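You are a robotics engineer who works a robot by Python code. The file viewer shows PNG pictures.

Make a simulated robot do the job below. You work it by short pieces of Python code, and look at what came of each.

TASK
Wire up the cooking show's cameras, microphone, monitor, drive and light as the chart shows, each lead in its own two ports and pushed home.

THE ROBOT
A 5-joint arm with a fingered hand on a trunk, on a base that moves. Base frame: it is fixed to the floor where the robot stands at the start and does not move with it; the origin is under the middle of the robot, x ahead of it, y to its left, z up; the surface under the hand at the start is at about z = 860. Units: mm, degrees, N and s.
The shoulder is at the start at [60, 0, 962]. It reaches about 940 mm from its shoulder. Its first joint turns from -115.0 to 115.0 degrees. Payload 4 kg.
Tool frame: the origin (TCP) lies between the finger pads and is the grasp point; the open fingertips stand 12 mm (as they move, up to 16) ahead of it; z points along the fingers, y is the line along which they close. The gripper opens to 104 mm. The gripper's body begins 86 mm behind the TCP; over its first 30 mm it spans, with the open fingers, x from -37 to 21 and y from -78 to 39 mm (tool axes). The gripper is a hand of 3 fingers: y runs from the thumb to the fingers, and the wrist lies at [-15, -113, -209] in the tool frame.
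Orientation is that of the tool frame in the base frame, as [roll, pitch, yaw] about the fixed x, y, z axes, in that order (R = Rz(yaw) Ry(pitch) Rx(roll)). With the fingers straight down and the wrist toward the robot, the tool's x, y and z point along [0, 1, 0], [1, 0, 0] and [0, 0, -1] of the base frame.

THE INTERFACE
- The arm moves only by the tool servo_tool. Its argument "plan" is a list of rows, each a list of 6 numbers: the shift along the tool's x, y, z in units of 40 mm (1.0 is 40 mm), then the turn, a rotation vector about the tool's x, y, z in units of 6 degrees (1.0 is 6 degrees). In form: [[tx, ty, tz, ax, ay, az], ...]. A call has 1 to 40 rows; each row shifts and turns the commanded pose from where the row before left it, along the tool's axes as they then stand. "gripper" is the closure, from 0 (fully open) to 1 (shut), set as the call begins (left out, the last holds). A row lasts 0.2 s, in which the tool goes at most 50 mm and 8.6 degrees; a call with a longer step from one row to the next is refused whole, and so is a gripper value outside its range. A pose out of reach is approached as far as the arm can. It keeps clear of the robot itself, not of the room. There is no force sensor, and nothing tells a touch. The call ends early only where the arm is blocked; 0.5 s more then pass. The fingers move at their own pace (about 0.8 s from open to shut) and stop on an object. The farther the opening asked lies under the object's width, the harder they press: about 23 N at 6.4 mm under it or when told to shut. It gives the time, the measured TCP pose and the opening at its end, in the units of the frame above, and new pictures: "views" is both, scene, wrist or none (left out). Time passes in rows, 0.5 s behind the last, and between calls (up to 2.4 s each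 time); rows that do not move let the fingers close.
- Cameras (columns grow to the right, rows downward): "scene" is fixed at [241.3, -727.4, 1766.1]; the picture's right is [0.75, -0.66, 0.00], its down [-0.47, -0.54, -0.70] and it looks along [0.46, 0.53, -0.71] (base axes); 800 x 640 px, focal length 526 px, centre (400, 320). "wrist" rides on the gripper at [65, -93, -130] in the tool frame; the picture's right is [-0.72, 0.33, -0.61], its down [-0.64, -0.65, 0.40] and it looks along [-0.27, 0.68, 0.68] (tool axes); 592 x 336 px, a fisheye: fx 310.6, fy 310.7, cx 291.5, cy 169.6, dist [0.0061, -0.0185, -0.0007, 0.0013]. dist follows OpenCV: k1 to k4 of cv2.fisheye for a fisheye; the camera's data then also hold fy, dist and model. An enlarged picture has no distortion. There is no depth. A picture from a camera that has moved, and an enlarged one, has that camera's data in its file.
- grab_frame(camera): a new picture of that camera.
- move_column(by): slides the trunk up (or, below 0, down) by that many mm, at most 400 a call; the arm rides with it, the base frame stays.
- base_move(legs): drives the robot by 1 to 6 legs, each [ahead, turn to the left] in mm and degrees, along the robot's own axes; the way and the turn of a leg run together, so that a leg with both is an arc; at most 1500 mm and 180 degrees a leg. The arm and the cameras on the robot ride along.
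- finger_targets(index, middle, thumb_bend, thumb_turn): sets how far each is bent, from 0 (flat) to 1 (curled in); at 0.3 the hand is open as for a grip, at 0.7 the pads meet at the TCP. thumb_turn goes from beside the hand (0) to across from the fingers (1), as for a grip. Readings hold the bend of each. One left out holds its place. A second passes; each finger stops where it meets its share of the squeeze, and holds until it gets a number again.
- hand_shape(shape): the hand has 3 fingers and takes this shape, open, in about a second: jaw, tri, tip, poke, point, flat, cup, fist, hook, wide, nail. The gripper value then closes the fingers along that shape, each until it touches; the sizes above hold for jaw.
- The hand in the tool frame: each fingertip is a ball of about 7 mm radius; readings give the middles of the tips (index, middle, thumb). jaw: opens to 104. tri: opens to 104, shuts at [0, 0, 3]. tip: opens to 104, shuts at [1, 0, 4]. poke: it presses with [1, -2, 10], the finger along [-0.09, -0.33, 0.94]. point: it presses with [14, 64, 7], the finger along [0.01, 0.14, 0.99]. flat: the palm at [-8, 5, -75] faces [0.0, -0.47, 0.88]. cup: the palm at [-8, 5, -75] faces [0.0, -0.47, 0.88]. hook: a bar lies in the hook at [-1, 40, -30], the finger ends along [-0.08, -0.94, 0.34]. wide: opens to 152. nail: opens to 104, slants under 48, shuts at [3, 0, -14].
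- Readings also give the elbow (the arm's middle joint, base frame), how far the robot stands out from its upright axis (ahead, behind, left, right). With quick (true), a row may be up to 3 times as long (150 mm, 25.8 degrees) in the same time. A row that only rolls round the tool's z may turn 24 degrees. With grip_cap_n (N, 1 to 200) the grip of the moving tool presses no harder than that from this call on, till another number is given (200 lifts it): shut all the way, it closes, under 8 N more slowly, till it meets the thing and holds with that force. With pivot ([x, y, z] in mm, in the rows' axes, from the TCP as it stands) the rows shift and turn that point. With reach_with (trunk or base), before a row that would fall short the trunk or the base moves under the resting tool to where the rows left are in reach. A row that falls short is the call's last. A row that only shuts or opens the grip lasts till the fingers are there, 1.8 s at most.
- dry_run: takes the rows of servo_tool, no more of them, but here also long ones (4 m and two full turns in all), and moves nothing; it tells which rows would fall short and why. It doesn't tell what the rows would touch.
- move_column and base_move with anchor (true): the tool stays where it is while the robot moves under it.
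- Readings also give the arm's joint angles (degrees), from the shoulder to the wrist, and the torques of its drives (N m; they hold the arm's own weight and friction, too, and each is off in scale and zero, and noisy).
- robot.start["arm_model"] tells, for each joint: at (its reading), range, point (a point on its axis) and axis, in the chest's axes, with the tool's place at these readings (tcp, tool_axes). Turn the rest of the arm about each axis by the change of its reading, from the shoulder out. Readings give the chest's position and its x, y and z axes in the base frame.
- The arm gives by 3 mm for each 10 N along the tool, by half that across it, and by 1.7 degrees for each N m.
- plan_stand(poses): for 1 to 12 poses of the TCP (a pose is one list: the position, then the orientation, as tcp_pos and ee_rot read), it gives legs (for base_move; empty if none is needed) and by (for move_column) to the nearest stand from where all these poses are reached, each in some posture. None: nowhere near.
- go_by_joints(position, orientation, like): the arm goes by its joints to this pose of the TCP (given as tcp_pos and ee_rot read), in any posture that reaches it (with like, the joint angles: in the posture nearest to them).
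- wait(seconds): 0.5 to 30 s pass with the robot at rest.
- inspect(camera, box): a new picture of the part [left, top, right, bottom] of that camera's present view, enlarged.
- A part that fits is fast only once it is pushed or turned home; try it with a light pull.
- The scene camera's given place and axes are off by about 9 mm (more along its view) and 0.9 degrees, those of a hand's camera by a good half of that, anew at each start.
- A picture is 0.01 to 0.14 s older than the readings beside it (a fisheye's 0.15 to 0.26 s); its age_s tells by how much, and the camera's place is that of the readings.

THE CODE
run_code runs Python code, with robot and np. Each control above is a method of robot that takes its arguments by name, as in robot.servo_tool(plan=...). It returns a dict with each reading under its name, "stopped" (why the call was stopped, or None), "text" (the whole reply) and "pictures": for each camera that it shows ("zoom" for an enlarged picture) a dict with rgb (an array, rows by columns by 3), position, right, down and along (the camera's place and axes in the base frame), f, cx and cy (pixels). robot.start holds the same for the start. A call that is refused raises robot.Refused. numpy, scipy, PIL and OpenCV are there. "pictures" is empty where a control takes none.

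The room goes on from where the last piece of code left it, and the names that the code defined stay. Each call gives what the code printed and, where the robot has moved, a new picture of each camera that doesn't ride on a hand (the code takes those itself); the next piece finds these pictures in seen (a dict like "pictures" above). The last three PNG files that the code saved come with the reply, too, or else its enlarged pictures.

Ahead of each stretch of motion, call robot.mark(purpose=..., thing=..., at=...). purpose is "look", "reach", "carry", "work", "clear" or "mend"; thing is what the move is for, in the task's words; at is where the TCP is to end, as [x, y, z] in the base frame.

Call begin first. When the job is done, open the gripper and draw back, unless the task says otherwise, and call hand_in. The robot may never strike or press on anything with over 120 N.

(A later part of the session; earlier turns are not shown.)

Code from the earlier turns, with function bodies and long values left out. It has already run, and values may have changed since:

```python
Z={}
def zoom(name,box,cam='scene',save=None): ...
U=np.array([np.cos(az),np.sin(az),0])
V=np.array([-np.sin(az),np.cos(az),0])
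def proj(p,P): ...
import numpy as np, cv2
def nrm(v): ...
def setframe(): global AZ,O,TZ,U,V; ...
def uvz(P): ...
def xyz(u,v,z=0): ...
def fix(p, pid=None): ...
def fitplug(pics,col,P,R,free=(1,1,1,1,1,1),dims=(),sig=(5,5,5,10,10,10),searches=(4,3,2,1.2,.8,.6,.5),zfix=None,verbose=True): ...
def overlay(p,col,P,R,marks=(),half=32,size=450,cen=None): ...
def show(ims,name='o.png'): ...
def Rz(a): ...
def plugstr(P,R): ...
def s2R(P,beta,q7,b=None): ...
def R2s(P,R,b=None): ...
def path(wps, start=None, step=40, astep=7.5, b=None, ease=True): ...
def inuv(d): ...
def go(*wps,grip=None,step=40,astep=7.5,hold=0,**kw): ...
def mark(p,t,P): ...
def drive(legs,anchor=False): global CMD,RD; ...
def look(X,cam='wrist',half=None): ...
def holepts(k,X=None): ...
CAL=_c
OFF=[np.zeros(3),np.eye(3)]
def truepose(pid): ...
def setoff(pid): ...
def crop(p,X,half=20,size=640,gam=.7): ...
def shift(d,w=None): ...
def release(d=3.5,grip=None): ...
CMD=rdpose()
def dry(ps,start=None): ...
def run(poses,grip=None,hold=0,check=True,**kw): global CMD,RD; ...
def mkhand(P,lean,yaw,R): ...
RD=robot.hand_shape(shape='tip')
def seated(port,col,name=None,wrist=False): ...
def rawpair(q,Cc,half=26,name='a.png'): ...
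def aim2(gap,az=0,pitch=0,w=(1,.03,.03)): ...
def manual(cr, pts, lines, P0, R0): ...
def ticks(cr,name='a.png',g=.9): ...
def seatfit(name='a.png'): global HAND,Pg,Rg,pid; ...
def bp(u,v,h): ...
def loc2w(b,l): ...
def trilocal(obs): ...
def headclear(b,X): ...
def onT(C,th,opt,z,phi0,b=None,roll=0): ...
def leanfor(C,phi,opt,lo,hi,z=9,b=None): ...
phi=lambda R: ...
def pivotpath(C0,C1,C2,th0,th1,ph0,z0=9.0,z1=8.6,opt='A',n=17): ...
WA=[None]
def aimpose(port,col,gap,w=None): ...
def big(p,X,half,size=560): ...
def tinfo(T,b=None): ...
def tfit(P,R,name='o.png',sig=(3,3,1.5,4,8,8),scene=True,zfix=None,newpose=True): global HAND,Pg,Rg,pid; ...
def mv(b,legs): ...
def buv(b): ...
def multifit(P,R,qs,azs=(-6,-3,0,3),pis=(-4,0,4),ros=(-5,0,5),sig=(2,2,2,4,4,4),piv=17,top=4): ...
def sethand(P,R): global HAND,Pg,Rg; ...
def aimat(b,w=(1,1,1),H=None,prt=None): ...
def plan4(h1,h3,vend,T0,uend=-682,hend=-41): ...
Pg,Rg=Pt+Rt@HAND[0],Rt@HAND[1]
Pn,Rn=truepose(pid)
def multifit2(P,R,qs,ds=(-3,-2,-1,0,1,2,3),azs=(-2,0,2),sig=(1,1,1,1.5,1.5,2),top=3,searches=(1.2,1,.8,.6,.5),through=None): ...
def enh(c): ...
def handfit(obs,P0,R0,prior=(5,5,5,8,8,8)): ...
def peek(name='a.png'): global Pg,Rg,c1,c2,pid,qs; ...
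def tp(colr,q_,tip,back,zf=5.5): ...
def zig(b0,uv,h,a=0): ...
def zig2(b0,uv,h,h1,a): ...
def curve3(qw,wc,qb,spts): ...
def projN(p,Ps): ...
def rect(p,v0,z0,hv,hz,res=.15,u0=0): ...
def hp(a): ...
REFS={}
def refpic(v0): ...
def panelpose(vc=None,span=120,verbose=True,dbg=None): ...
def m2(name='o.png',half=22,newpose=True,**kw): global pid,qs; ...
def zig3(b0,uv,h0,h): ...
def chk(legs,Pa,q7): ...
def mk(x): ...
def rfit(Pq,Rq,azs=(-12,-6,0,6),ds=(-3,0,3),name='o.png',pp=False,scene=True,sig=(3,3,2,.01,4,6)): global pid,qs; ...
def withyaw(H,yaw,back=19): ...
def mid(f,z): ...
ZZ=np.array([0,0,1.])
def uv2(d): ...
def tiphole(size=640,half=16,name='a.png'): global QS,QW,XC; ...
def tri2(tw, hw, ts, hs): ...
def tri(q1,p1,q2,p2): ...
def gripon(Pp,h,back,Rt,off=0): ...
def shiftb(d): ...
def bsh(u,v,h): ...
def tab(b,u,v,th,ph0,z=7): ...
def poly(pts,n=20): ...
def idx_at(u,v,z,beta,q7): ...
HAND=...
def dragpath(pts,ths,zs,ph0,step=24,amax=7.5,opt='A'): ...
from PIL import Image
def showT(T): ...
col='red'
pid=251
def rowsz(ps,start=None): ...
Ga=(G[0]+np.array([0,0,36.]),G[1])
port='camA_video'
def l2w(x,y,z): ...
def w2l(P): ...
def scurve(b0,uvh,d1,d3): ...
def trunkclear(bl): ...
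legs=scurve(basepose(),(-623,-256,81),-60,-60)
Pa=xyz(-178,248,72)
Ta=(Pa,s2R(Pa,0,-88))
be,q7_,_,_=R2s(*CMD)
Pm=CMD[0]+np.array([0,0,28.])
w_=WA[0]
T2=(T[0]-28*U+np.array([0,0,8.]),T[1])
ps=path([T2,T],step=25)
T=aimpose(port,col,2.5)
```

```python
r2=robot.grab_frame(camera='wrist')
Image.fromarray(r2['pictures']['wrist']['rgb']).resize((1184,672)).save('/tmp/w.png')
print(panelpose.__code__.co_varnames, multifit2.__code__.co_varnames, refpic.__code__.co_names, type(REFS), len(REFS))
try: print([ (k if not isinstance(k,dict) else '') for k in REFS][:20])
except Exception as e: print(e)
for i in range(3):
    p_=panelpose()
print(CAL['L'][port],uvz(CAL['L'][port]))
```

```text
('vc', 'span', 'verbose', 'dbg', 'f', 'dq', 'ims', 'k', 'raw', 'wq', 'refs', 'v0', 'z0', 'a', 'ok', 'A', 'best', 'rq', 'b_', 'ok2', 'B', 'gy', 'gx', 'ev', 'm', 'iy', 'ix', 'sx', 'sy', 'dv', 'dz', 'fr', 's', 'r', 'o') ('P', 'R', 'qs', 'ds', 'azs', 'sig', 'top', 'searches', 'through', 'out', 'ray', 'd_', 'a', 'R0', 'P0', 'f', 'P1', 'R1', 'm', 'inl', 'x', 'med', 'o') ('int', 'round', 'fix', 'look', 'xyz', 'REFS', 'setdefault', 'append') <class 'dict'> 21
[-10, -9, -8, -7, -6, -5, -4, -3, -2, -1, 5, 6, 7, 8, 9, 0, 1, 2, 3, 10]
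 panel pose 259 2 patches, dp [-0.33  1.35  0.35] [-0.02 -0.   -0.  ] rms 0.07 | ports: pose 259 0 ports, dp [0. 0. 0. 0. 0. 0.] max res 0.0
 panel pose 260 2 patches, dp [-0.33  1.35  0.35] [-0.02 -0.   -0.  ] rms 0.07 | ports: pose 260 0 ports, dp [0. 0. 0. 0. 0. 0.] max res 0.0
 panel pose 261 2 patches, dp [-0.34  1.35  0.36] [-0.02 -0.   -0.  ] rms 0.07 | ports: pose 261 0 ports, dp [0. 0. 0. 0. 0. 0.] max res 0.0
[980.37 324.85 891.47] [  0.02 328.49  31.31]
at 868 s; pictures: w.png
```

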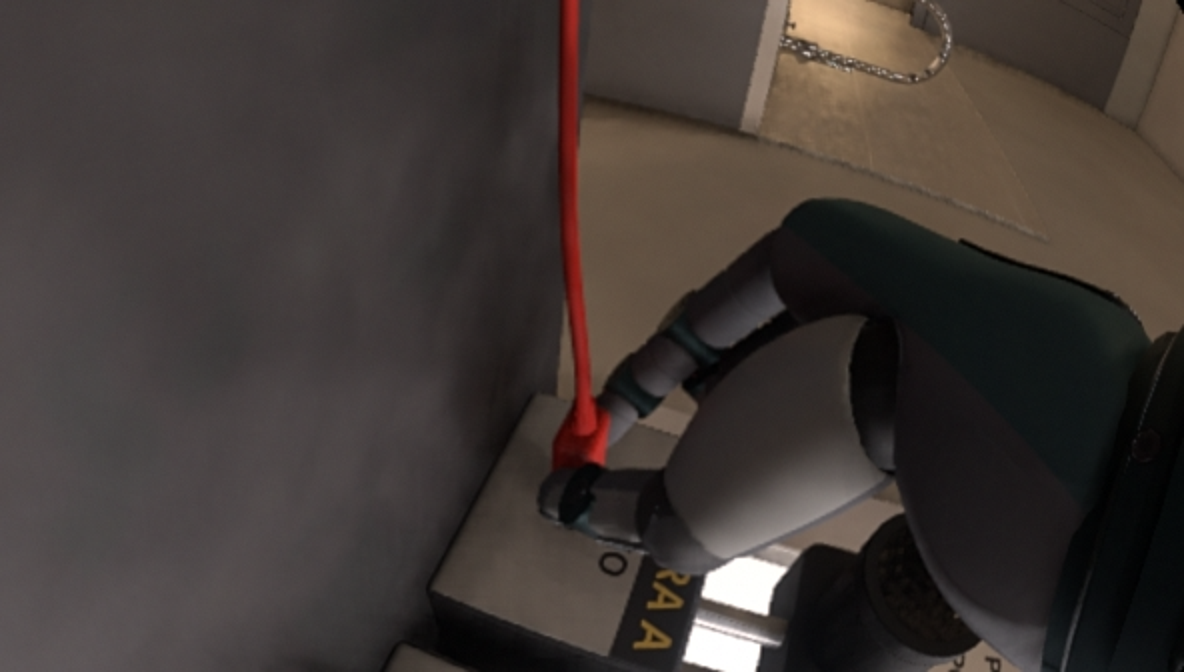

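```python
pid=261
Tt=truepose(pid)
Lp=CAL['L'][port]
qw_=fix(look(Lp-16*U,'wrist',half=46),pid); qs_=fix(look(Lp-14*U,'scene',half=10))
H257=mkhand(np.array([-8.4,0.1,19.2]),52.3,-3.6,None) if False else None
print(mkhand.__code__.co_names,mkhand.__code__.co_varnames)
print(inuv(nrm(Lp-qs_['position'])),inuv(nrm(Lp-qw_['position'])))
ims=[]
ray_=nrm(Pg-qw_['position'])
P0_,R0_=Pg.copy(),Rg.copy()
for d in (0,1.5,3,4.5):
    Pq,Rq=fitplug([qw_],col,P0_+d*ray_,Rz(d*0.9)@R0_,sig=(0.15,0.15,0.15,3,4,4),searches=(1.2,1,.8,.6,.5))[:2]
    Hq=(Tt[1].T@(Pq-Tt[0]))
    print(d,plugstr(Pq,Rq),'tip',inuv(Pq+9*Rq[:,0]-Lp),'hand',np.round(Tt[1].T@(Pq-18*Rq[:,0]-Tt[0]),1))
    ims.append(overlay(qs_,col,Pq,Rq,marks=[holepts(port)],half=20,size=420))
show(ims[:2],'a.png'); show(ims[2:],'b.png')
```

```text
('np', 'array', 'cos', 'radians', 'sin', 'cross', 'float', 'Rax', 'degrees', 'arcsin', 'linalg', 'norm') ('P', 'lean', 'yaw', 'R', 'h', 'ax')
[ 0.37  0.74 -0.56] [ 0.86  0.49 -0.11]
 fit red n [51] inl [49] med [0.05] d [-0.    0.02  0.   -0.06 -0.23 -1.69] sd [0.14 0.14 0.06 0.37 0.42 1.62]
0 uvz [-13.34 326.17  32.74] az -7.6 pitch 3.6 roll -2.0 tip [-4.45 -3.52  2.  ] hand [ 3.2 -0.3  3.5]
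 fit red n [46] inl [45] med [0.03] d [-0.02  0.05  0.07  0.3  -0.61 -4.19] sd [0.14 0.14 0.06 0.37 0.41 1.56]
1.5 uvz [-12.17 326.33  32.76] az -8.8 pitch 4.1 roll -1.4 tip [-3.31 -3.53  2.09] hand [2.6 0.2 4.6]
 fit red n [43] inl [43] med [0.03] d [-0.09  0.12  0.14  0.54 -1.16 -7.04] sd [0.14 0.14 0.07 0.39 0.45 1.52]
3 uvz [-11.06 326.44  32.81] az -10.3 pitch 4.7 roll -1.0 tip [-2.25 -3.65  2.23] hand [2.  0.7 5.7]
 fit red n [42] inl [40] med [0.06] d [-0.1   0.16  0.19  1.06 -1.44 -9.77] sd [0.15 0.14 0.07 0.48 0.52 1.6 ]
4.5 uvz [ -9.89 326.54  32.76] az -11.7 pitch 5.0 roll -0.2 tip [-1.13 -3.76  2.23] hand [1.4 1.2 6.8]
at 868 s; pictures: a.png, b.png
```

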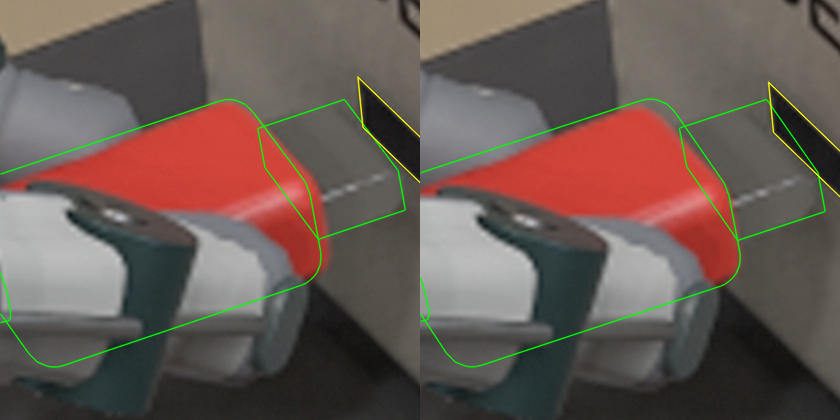

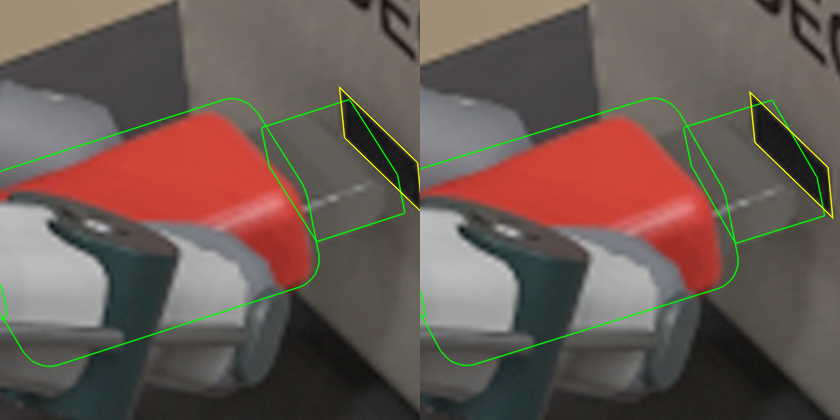

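```python
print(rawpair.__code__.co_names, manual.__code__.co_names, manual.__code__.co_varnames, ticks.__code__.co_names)
cs=crop(qs_,Lp-11*U,half=17,size=900,gam=0.7)
print(type(cs), cs.keys() if isinstance(cs,dict) else '')
a=cs['rgb'].astype(float)
lo,hi=np.percentile(a,2),np.percentile(a,80)
Image.fromarray(np.clip((a-lo)/(hi-lo)*255,0,255).astype(np.uint8)).save('/tmp/a.png')
cw=crop(qw_,Lp-28*U,half=22,size=900,gam=0.6)
Image.fromarray(cw['rgb']).save('/tmp/b.png')
for az,pi in ((0,0),(-3,0),(0,3),(-6,3)):
    dd=Rz(AZ+az)@np.array([np.cos(np.radians(pi)),0,np.sin(np.radians(pi))])
    p0=np.array(proj(cs,Lp)[:2]);p1=np.array(proj(cs,Lp+10*dd)[:2]); print(az,pi,(p1-p0)[1]/(p1-p0)[0])
```

```text
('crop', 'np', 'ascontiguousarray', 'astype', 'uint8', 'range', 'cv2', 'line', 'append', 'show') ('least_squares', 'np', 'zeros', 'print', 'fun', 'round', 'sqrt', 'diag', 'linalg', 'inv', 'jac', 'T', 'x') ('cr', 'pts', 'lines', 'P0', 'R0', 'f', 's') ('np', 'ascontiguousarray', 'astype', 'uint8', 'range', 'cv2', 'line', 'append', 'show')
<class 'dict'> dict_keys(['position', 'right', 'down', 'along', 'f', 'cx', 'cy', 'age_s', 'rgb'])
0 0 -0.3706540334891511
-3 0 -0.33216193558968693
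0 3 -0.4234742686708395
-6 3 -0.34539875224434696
at 868 s; pictures: a.png, b.png
```

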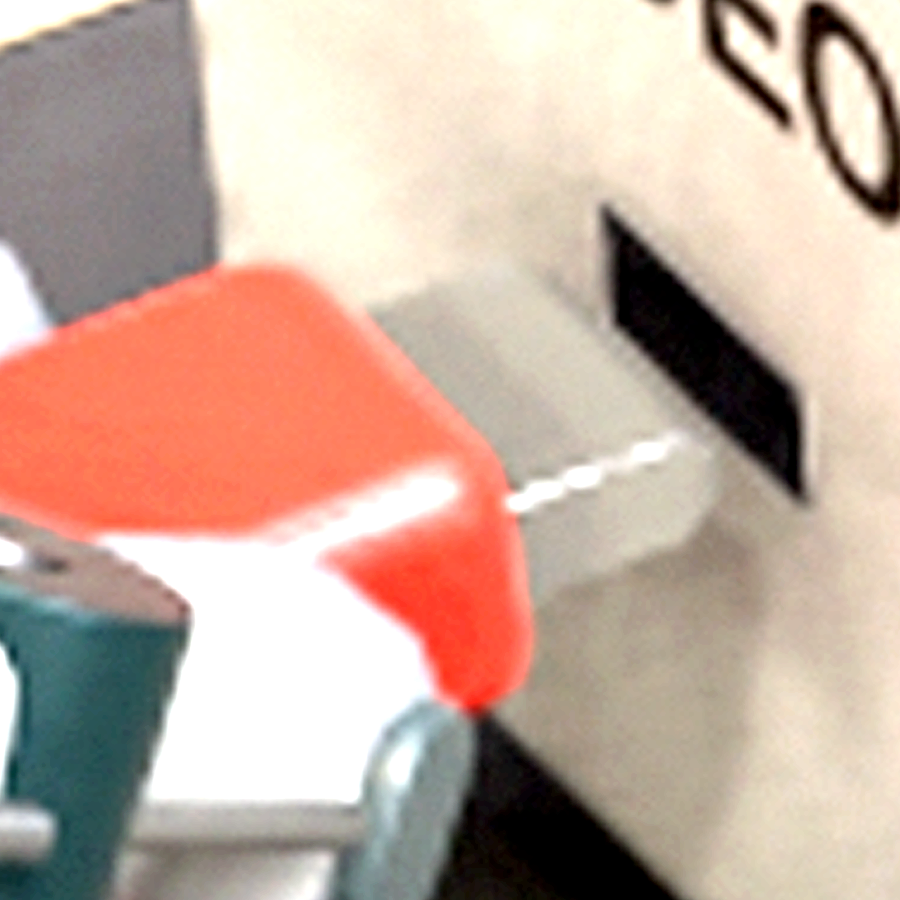

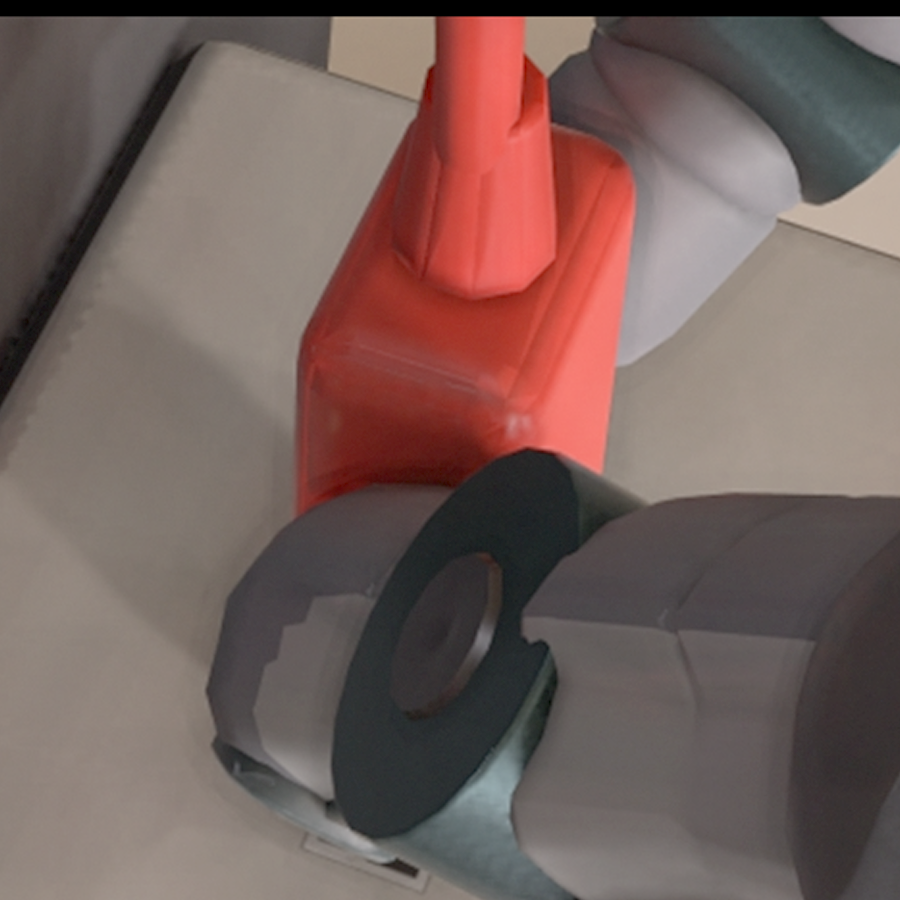

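```python
run([shift(uv2((2.0,1.4,-1.3)),w_)],hold=3)
m2('a.png')
qs_=fix(look(Lp-14*U,'scene',half=10))
cs=crop(qs_,Lp-8*U,half=17,size=900,gam=0.7)
a=cs['rgb'].astype(float)
lo,hi=np.percentile(a,2),np.percentile(a,80)
Image.fromarray(np.clip((a-lo)/(hi-lo)*255,0,255).astype(np.uint8)).save('/tmp/b.png')
print(proj(cs,Lp),np.array(proj(cs,Lp-U)[:2])-proj(cs,Lp)[:2],np.array(proj(cs,Lp+V)[:2])-proj(cs,Lp)[:2],np.array(proj(cs,Lp+ZZ)[:2])-proj(cs,Lp)[:2])
```

```text
t 868.8 tcp uvz [-30.48 328.82  34.02] err [ 0.1   0.41 -0.02] [ 0.17 -0.17 -0.01] late [-0.21  1.09 -1.51] w 13.1 
 panel pose 262 1 patches, dp [ 0.14 -0.21  0.94] [-0. -0. -0.] rms 0.01 | ports: pose 262 0 ports, dp [0. 0. 0. 0. 0. 0.] max res 0.0
   n [54, 39] inl [54, 27] med [0.03, 0.25] uvz [ -9.23 330.11  30.06] az -2.3 pitch 3.1 roll -2.2
   n [54, 38] inl [54, 25] med [0.03, 0.22] uvz [ -9.39 329.97  30.1 ] az -2.4 pitch 3.1 roll -2.3
uvz [ -9.23 330.11  30.06] az -2.3 pitch 3.1 roll -2.2  in hand: lean 51.6 yaw -3.4 [-9.   0.9 19.7]
 tips (back, y, above axis) [[19.5, 12.8, 1.7], [18.8, -14.2, 2.3]]
TIP [-0.26  1.26 -0.77] [-0.29, -17.92, 1.27, -4.72, 0.07, -0.68, -0.1]
[634.67 381.55] [-23.04   8.54] [-13.03 -12.58] [ -2.14 -22.32]
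at 869 s; pictures: scene, a.png, b.png
```

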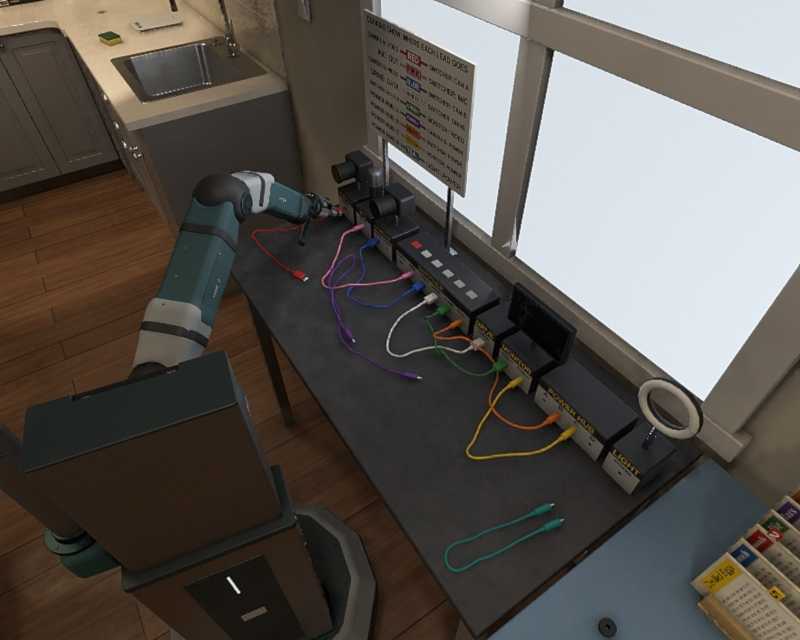

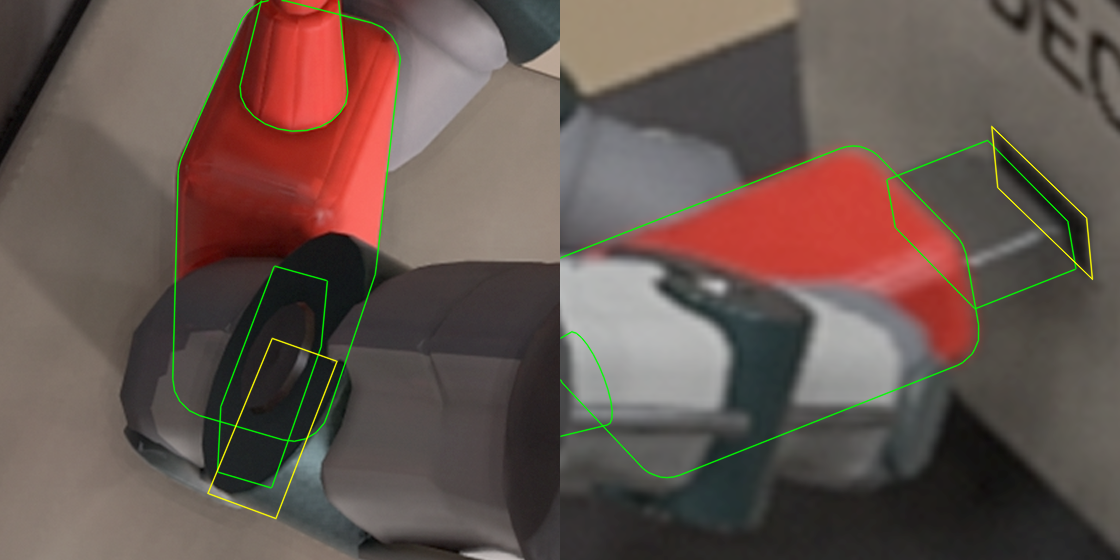

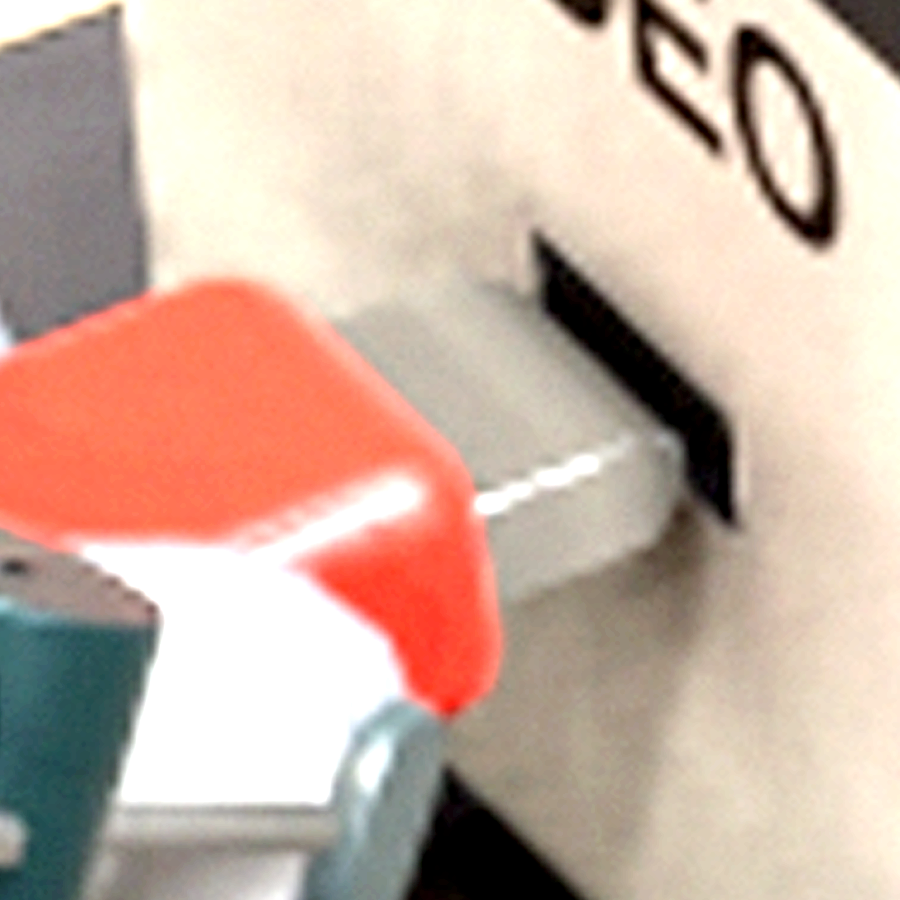

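```python
mark('work','red lead, plug into camera A video',CAL['L'][port])
ps=[shift(uv2((0,-0.7,0.45)),w_)]+[shift(uv2((1.3*k,-0.7-0.06*k,0.45)),w_) for k in range(1,7)]
run(ps,hold=3)
m2('a.png')
```

```text
t 870.9 tcp uvz [-25.07 328.    33.79] err [-2.26  0.53 -0.61] [0.02 0.05 0.02] late [-1.51 -0.14 -2.44] w 13.1 
 panel pose 263 0 patches, dp [0. 0. 0.] [0. 0. 0.] rms 0.00 | ports: pose 263 0 ports, dp [0. 0. 0. 0. 0. 0.] max res 0.0
   n [56, 34] inl [56, 31] med [0.04, 0.15] uvz [ -4.61 329.71  29.89] az -1.0 pitch 3.3 roll -2.5
   n [56, 34] inl [56, 30] med [0.03, 0.07] uvz [ -4.43 330.11  29.78] az -0.3 pitch 3.1 roll -2.4
uvz [ -4.61 329.71  29.89] az -1.0 pitch 3.3 roll -2.5  in hand: lean 51.4 yaw -1.9 [-8.6  1.4 19. ]
 tips (back, y, above axis) [[18.3, 12.3, 1.7], [18.4, -14.7, 2.2]]
TIP [ 4.36  1.07 -0.89] [5.93, -18.31, 1.27, -5.78, 0.06, -0.99, -0.22]
at 871 s; pictures: scene, a.png
```

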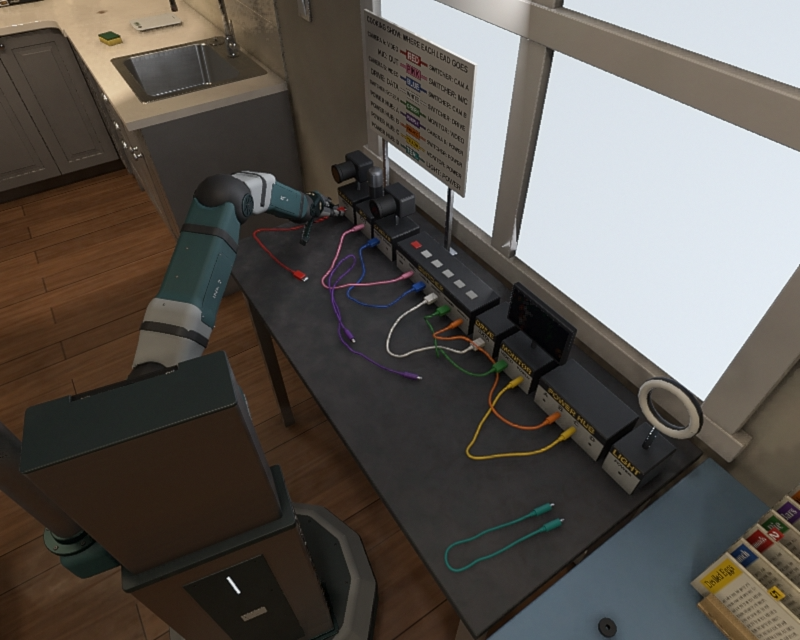

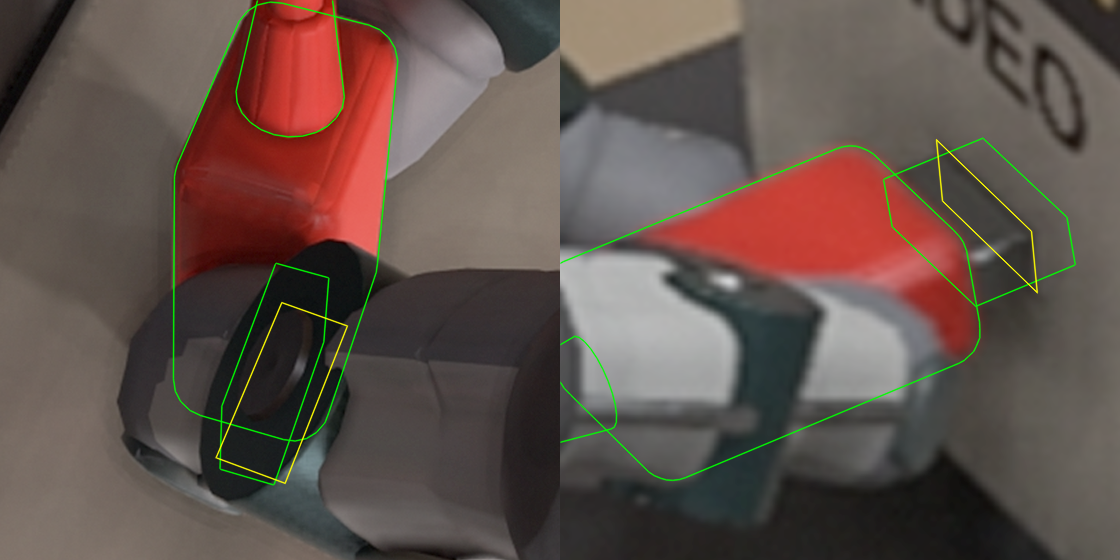

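```python
ps=[shift(uv2((1.3*k,-0.3*k,0.15*k)),w_) for k in range(1,4)]
run(ps,hold=2)
m2('a.png')
```

```text
t 872.0 tcp uvz [-22.82 329.01  34.89] err [-3.9   2.37  0.08] [-0.05  0.34  0.23] late [ 0.67  0.66 -1.65] w 13.2 
 panel pose 264 0 patches, dp [0. 0. 0.] [0. 0. 0.] rms 0.00 | ports: pose 264 0 ports, dp [0. 0. 0. 0. 0. 0.] max res 0.0
   n [55, 36] inl [55, 27] med [0.04, 0.15] uvz [ -3.6  329.29  30.49] az -3.5 pitch 1.9 roll -2.4
   n [55, 36] inl [55, 27] med [0.04, 0.18] uvz [ -3.5  329.59  30.4 ] az -2.8 pitch 1.7 roll -2.4
uvz [ -3.6  329.29  30.49] az -3.5 pitch 1.9 roll -2.4  in hand: lean 52.7 yaw -4.4 [-7.5  0.  18.2]
 tips (back, y, above axis) [[17.8, 14.1, 1.0], [16.8, -12.9, 1.6]]
TIP [ 5.36  0.25 -0.52] [7.91, -18.2, 1.38, -6.53, 0.06, -1.19, -0.31]
at 872 s; pictures: scene, a.png
```

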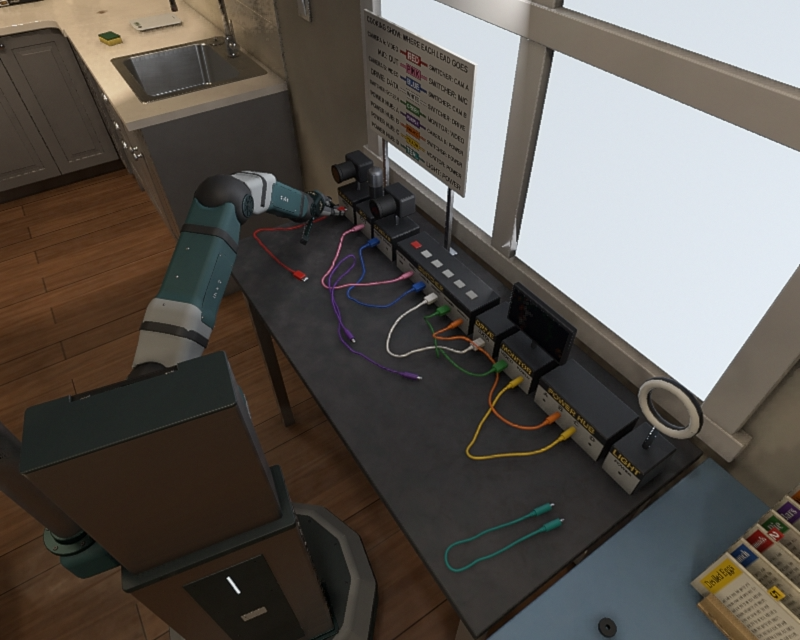

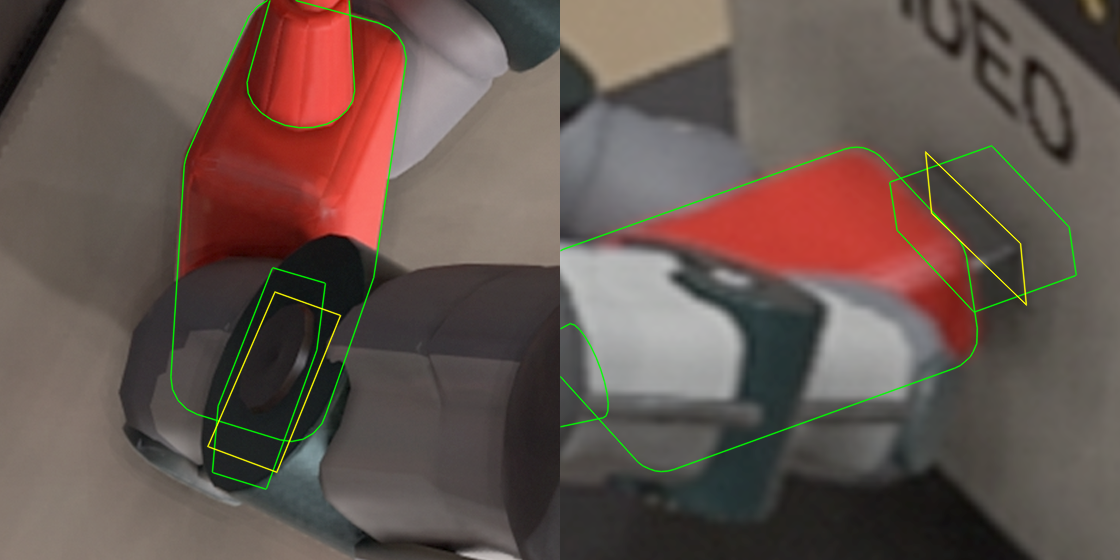

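```python
run([shift(uv2((-4.2,1.4,0)),w_)],hold=0)
ps=[CMD,CMD]+[shift(uv2((-4.8*k,0.1*k,-0.3*k)),w_) for k in (1,2)]
run(ps,grip=0.745,hold=2)
seatfit('a.png')
```

```text
t 872.6 tcp uvz [-23.66 328.5   34.27] err [-0.55  0.53 -0.59] [ 0.08  0.05 -0.04] late [-0.73 -0.84 -1.37] w 13.2 
t 874.6 tcp uvz [-31.54 328.29  33.79] err [ 1.14  0.24 -0.57] [ 0.06 -0.22  0.04] late [-1.3  -1.27 -0.85] w 25.8 
 pose 265 0 ports, dp [0. 0. 0. 0. 0. 0.] max res 0.0
 fit red n [44, 53] inl [34, 26] med [0.09, 0.31] d [-3.39  1.11 -1.74 -0.09 -5.12 -3.02] sd [0.28 0.19 0.09 0.52 0.39 0.7 ]
uvz [ -3.75 328.81  30.91] az -3.0 pitch 5.1 roll 0.0 tip [ 5.18 -0.15  0.4 ]
 tips (back, y, above axis) [[25.5, 19.4, 2.7], [23.2, -21.5, 3.6]]
 torques [-0.19, -17.26, 1.23, -4.96, 0.05, -0.57, -0.12]
at 875 s; pictures: scene, a.png
```

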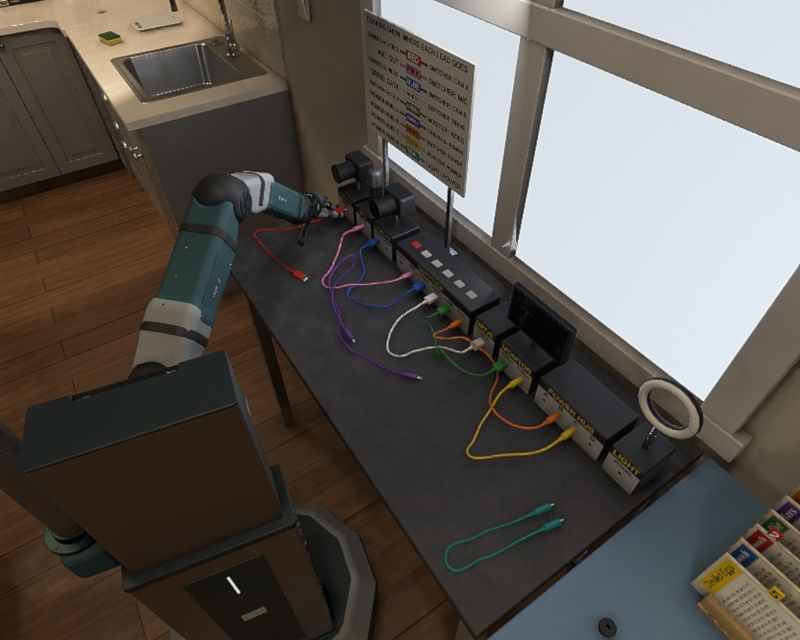

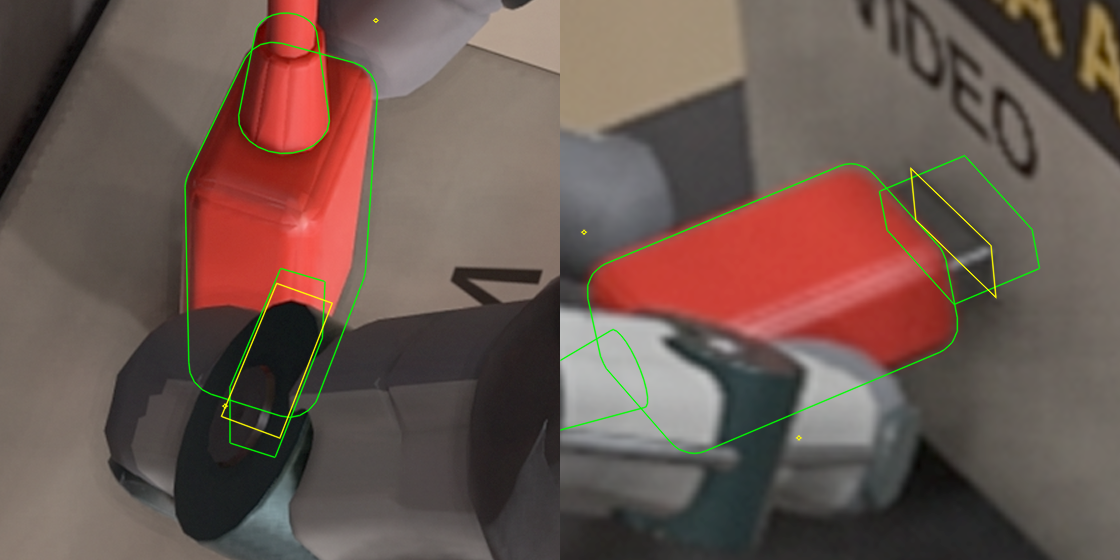

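```python
d0=np.array([-1.9,0.3,-0.7])
ps=[shift(uv2(d0),w_)]*4+[shift(uv2(d0+np.array([12,-2.8,0.3])*k/8),w_) for k in range(1,9)]
run(ps,grip=1.0,grip_cap_n=200,hold=2)
m2('a.png')
```

```text
t 877.5 tcp uvz [-26.76 329.37  34.28] err [-4.16  3.61  0.5 ] [-0.12  0.31  0.23] late [ 0.93  1.95 -1.55] w 12.7 
 panel pose 266 0 patches, dp [0. 0. 0.] [0. 0. 0.] rms 0.00 | ports: pose 266 0 ports, dp [0. 0. 0. 0. 0. 0.] max res 0.0
   n [45, 48] inl [41, 41] med [0.04, 0.07] uvz [ -0.2  327.94  31.18] az -2.0 pitch 3.6 roll -2.3
   n [45, 48] inl [41, 41] med [0.05, 0.07] uvz [ -0.18 328.15  31.08] az -1.4 pitch 3.4 roll -2.2
uvz [ -0.2  327.94  31.18] az -2.0 pitch 3.6 roll -2.3  in hand: lean 51.0 yaw -3.0 [-12.9  -1.9  23.4]
 tips (back, y, above axis) [[24.0, 14.5, 2.5], [24.9, -12.9, 3.1]]
TIP [ 8.76 -0.86  0.44] [12.9, -18.02, 1.15, -5.99, 0.09, -1.04, -0.36]
at 878 s; pictures: scene, a.png
```

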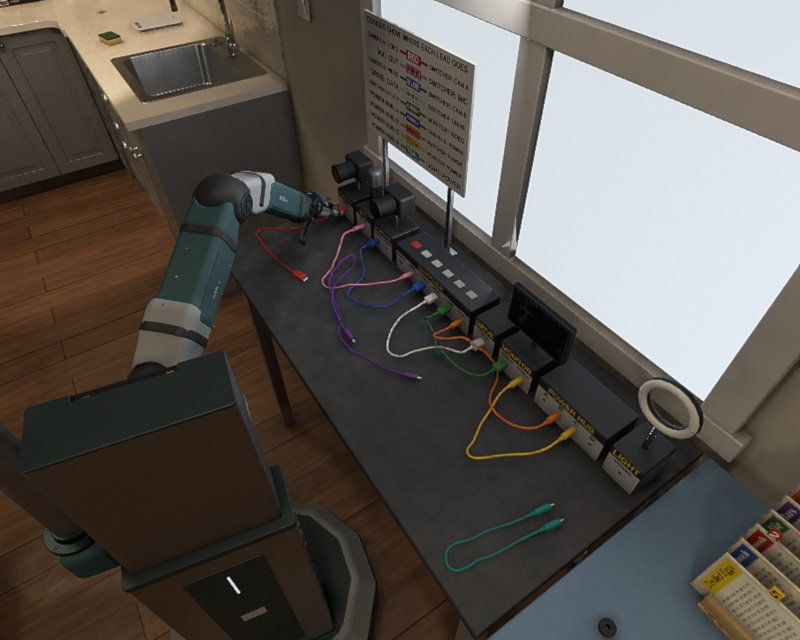

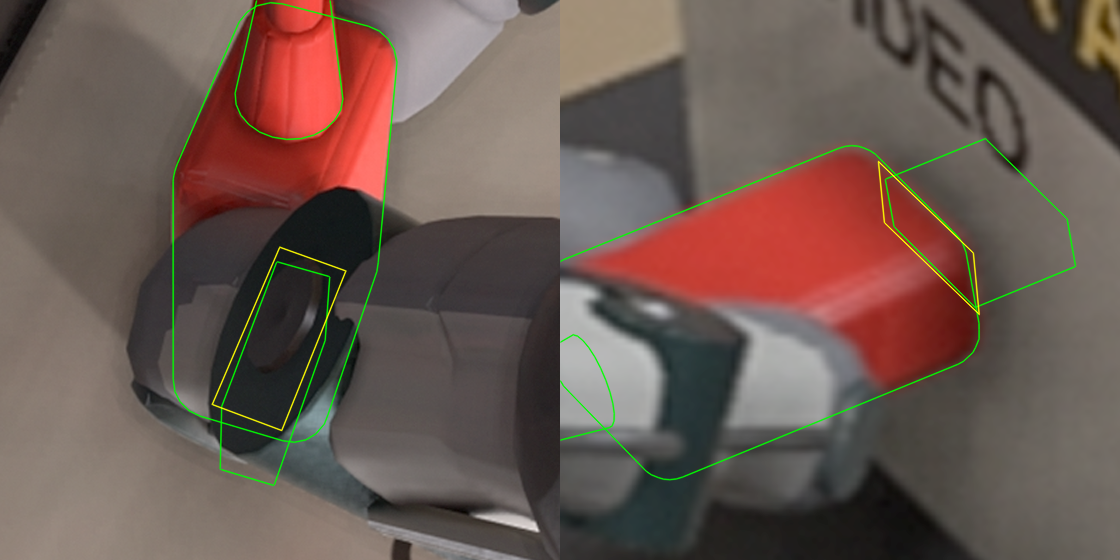

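```python
ps=[shift(uv2(np.array([-10.0,3.4,0])*k/4),w_) for k in range(1,5)]
run(ps,hold=2)
m2('a.png')
```

```text
t 878.8 tcp uvz [-28.69 330.22  34.08] err [3.91 1.25 0.13] [-0.02  0.11 -0.03] late [ 0.14  1.36 -0.26] w 11.9 
 panel pose 267 0 patches, dp [0. 0. 0.] [0. 0. 0.] rms 0.00 | ports: pose 267 0 ports, dp [0. 0. 0. 0. 0. 0.] max res 0.0
   n [44, 48] inl [44, 35] med [0.07, 0.12] uvz [ -0.82 327.35  31.45] az -4.3 pitch 3.9 roll -2.9
   n [44, 49] inl [44, 34] med [0.07, 0.16] uvz [ -0.66 327.47  31.37] az -4.3 pitch 3.8 roll -2.8
uvz [ -0.82 327.35  31.45] az -4.3 pitch 3.9 roll -2.9  in hand: lean 50.5 yaw -5.4 [-14.   -3.4  24.1]
 tips (back, y, above axis) [[26.0, 16.0, 2.2], [25.4, -11.0, 2.6]]
TIP [ 8.12 -1.81  0.76] [-2.45, -16.84, 1.3, -4.09, 0.06, -0.32, -0.04]
at 879 s; pictures: scene, a.png
```

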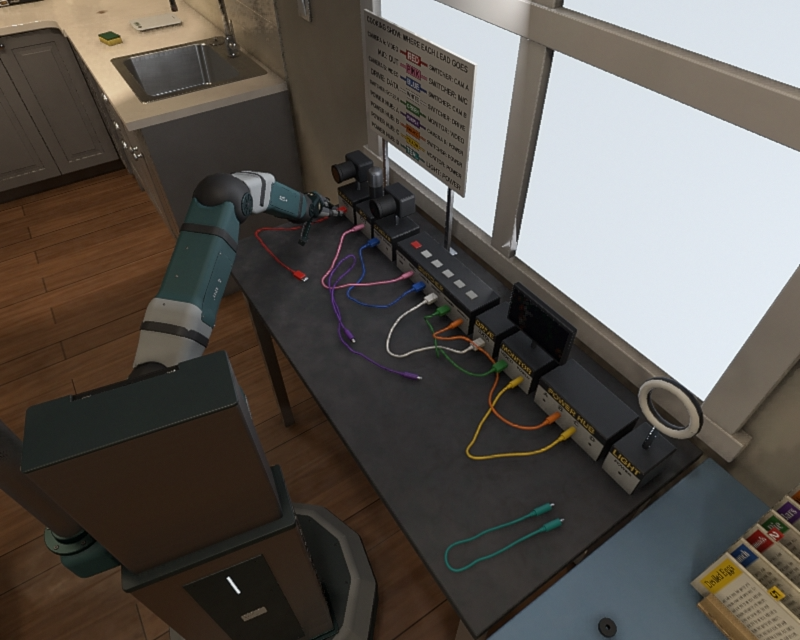

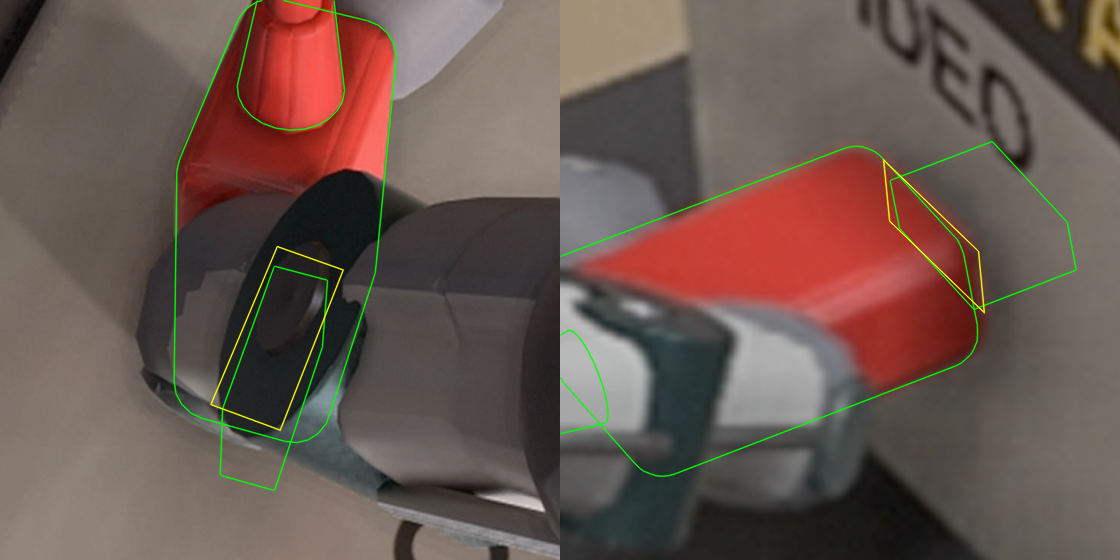

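```python
zoom('rd',[235,195,365,305]); Image.fromarray(Z['rd']['rgb']).save('/tmp/b.png')
```

```text
at 879 s; pictures: rd.png, b.png
```

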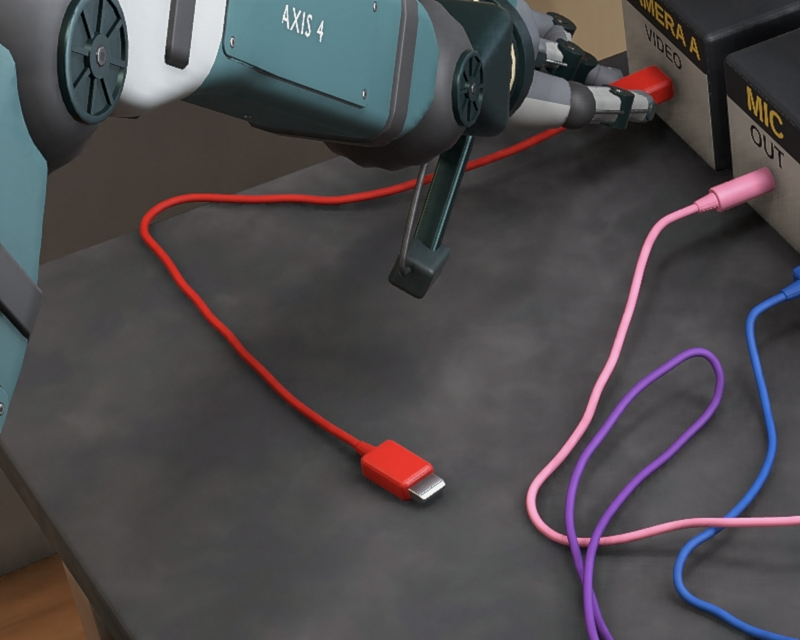

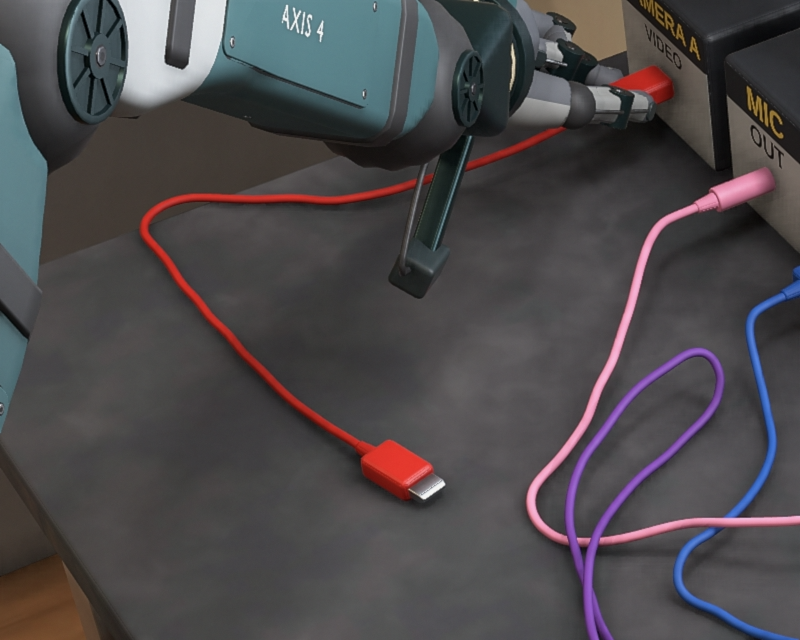

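```python
OFF[0]*=0;OFF[1]=np.eye(3)
qs=fix(Z['rd'])
P1,R1_,o1=tp('red',qs,(434,491),(372,454),zf=6.1)
ph=phi(R1_); C0=(P1-16*R1_[:,0])[:2]
th0=leanfor(C0,ph,'A',-65,50); G=onT(C0,th0,'A',7.0,ph); print(th0,tinfo(G))
release(3,grip=0.725)
mark('reach','red lead, other plug',G[0])
be,q7_,_,_=R2s(*CMD)
Pm=CMD[0]-20*U+np.array([0,0,26.]); Pn=CMD[0]-75*U-25*V+np.array([0,0,55.])
Ga=(G[0]+np.array([0,0,34.]),G[1])
ps=path([(Pm,s2R(Pm,be-4,q7_)),(Pn,s2R(Pn,be-10,q7_+18)),Ga],step=32); print(len(ps),dry(ps))
run(ps,hold=2)
o=seated('camA_video','red'); show([o],'b.png')
tfit(P1,R1_,name='a.png',sig=(4,4,0.5,1,1,8))
```

```text
red uvz [-226.31  151.86    6.23] az -73.4 pitch 0.5 roll 0.0
Traceback (most recent call last):
  File "code476", line 6, in <module>
    th0=leanfor(C0,ph,'A',-65,50); G=onT(C0,th0,'A',7.0,ph); print(th0,tinfo(G))
  File "code213", line 3, in leanfor
    return brentq(lambda th:wrap(handphi(onT(C,th,opt,z,phi,b),opt)-phi),lo,hi)
ValueError: f(a) and f(b) must have different signs
at 879 s; pictures: 4274_zoom.png
```

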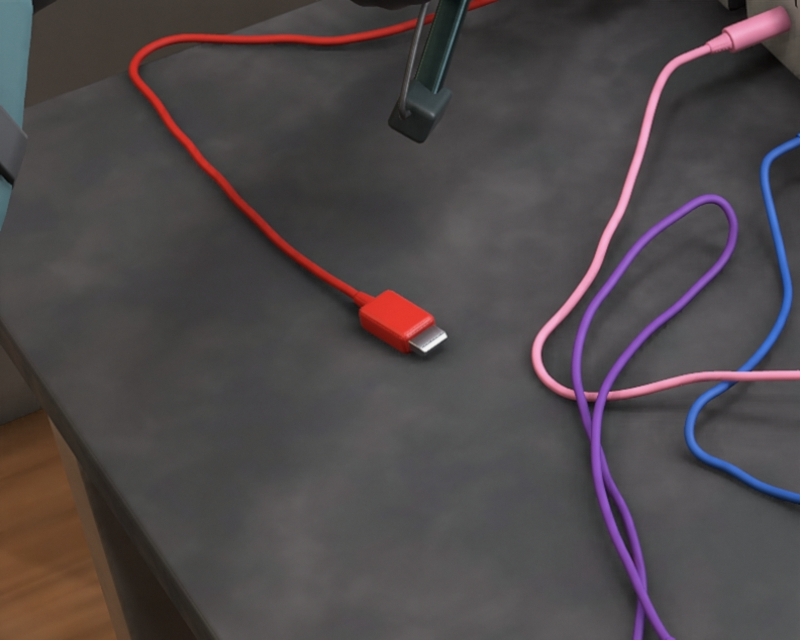

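```python
th0=leanfor(C0,ph,'A',-45,15); G=onT(C0,th0,'A',7.0,ph); print(th0,tinfo(G))
release(3,grip=0.725)
mark('reach','red lead, other plug',G[0])
be,q7_,_,_=R2s(*CMD)
Pm=CMD[0]-20*U+np.array([0,0,26.]); Pn=CMD[0]-75*U-25*V+np.array([0,0,55.])
Ga=(G[0]+np.array([0,0,34.]),G[1])
ps=path([(Pm,s2R(Pm,be-4,q7_)),(Pn,s2R(Pn,be-10,q7_+18)),Ga],step=32); print(len(ps),dry(ps))
run(ps,hold=2)
o=seated('camA_video','red'); show([o],'b.png')
tfit(P1,R1_,name='a.png',sig=(4,4,0.5,1,1,8))
```

```text
-19.03526227888686 tcp [-230.  167.   11.] D 391 ok True q [ 39.  28. 124. -13.  30.] beta 41 cam [-326.  158.  155.]
t 879.7 tcp uvz [-28.27 328.22  34.45] err [ 1.33 -0.78  0.51] [-0.12  0.06  0.1 ] late [-1.61  0.34 -0.09] w 31.1 
16 every row is in reach
t 883.5 tcp uvz [-229.37  167.72   46.7 ] err [1.08 0.25 1.53] [ 0.05 -0.18  0.01] late [0.34 1.56 0.17] w 31.7 
camA_video red uvz [ -0.27 328.43  31.21] az 1.8 pitch 2.1 roll -0.1
Traceback (most recent call last):
  File "code477", line 10, in <module>
    o=seated('camA_video','red'); show([o],'b.png')
                                  ~~~~^^^^^^^^^^^^^
TypeError: Cannot handle this data type: (1, 1, 400, 3), |u1
at 884 s; pictures: scene, 4283_zoom.png
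```

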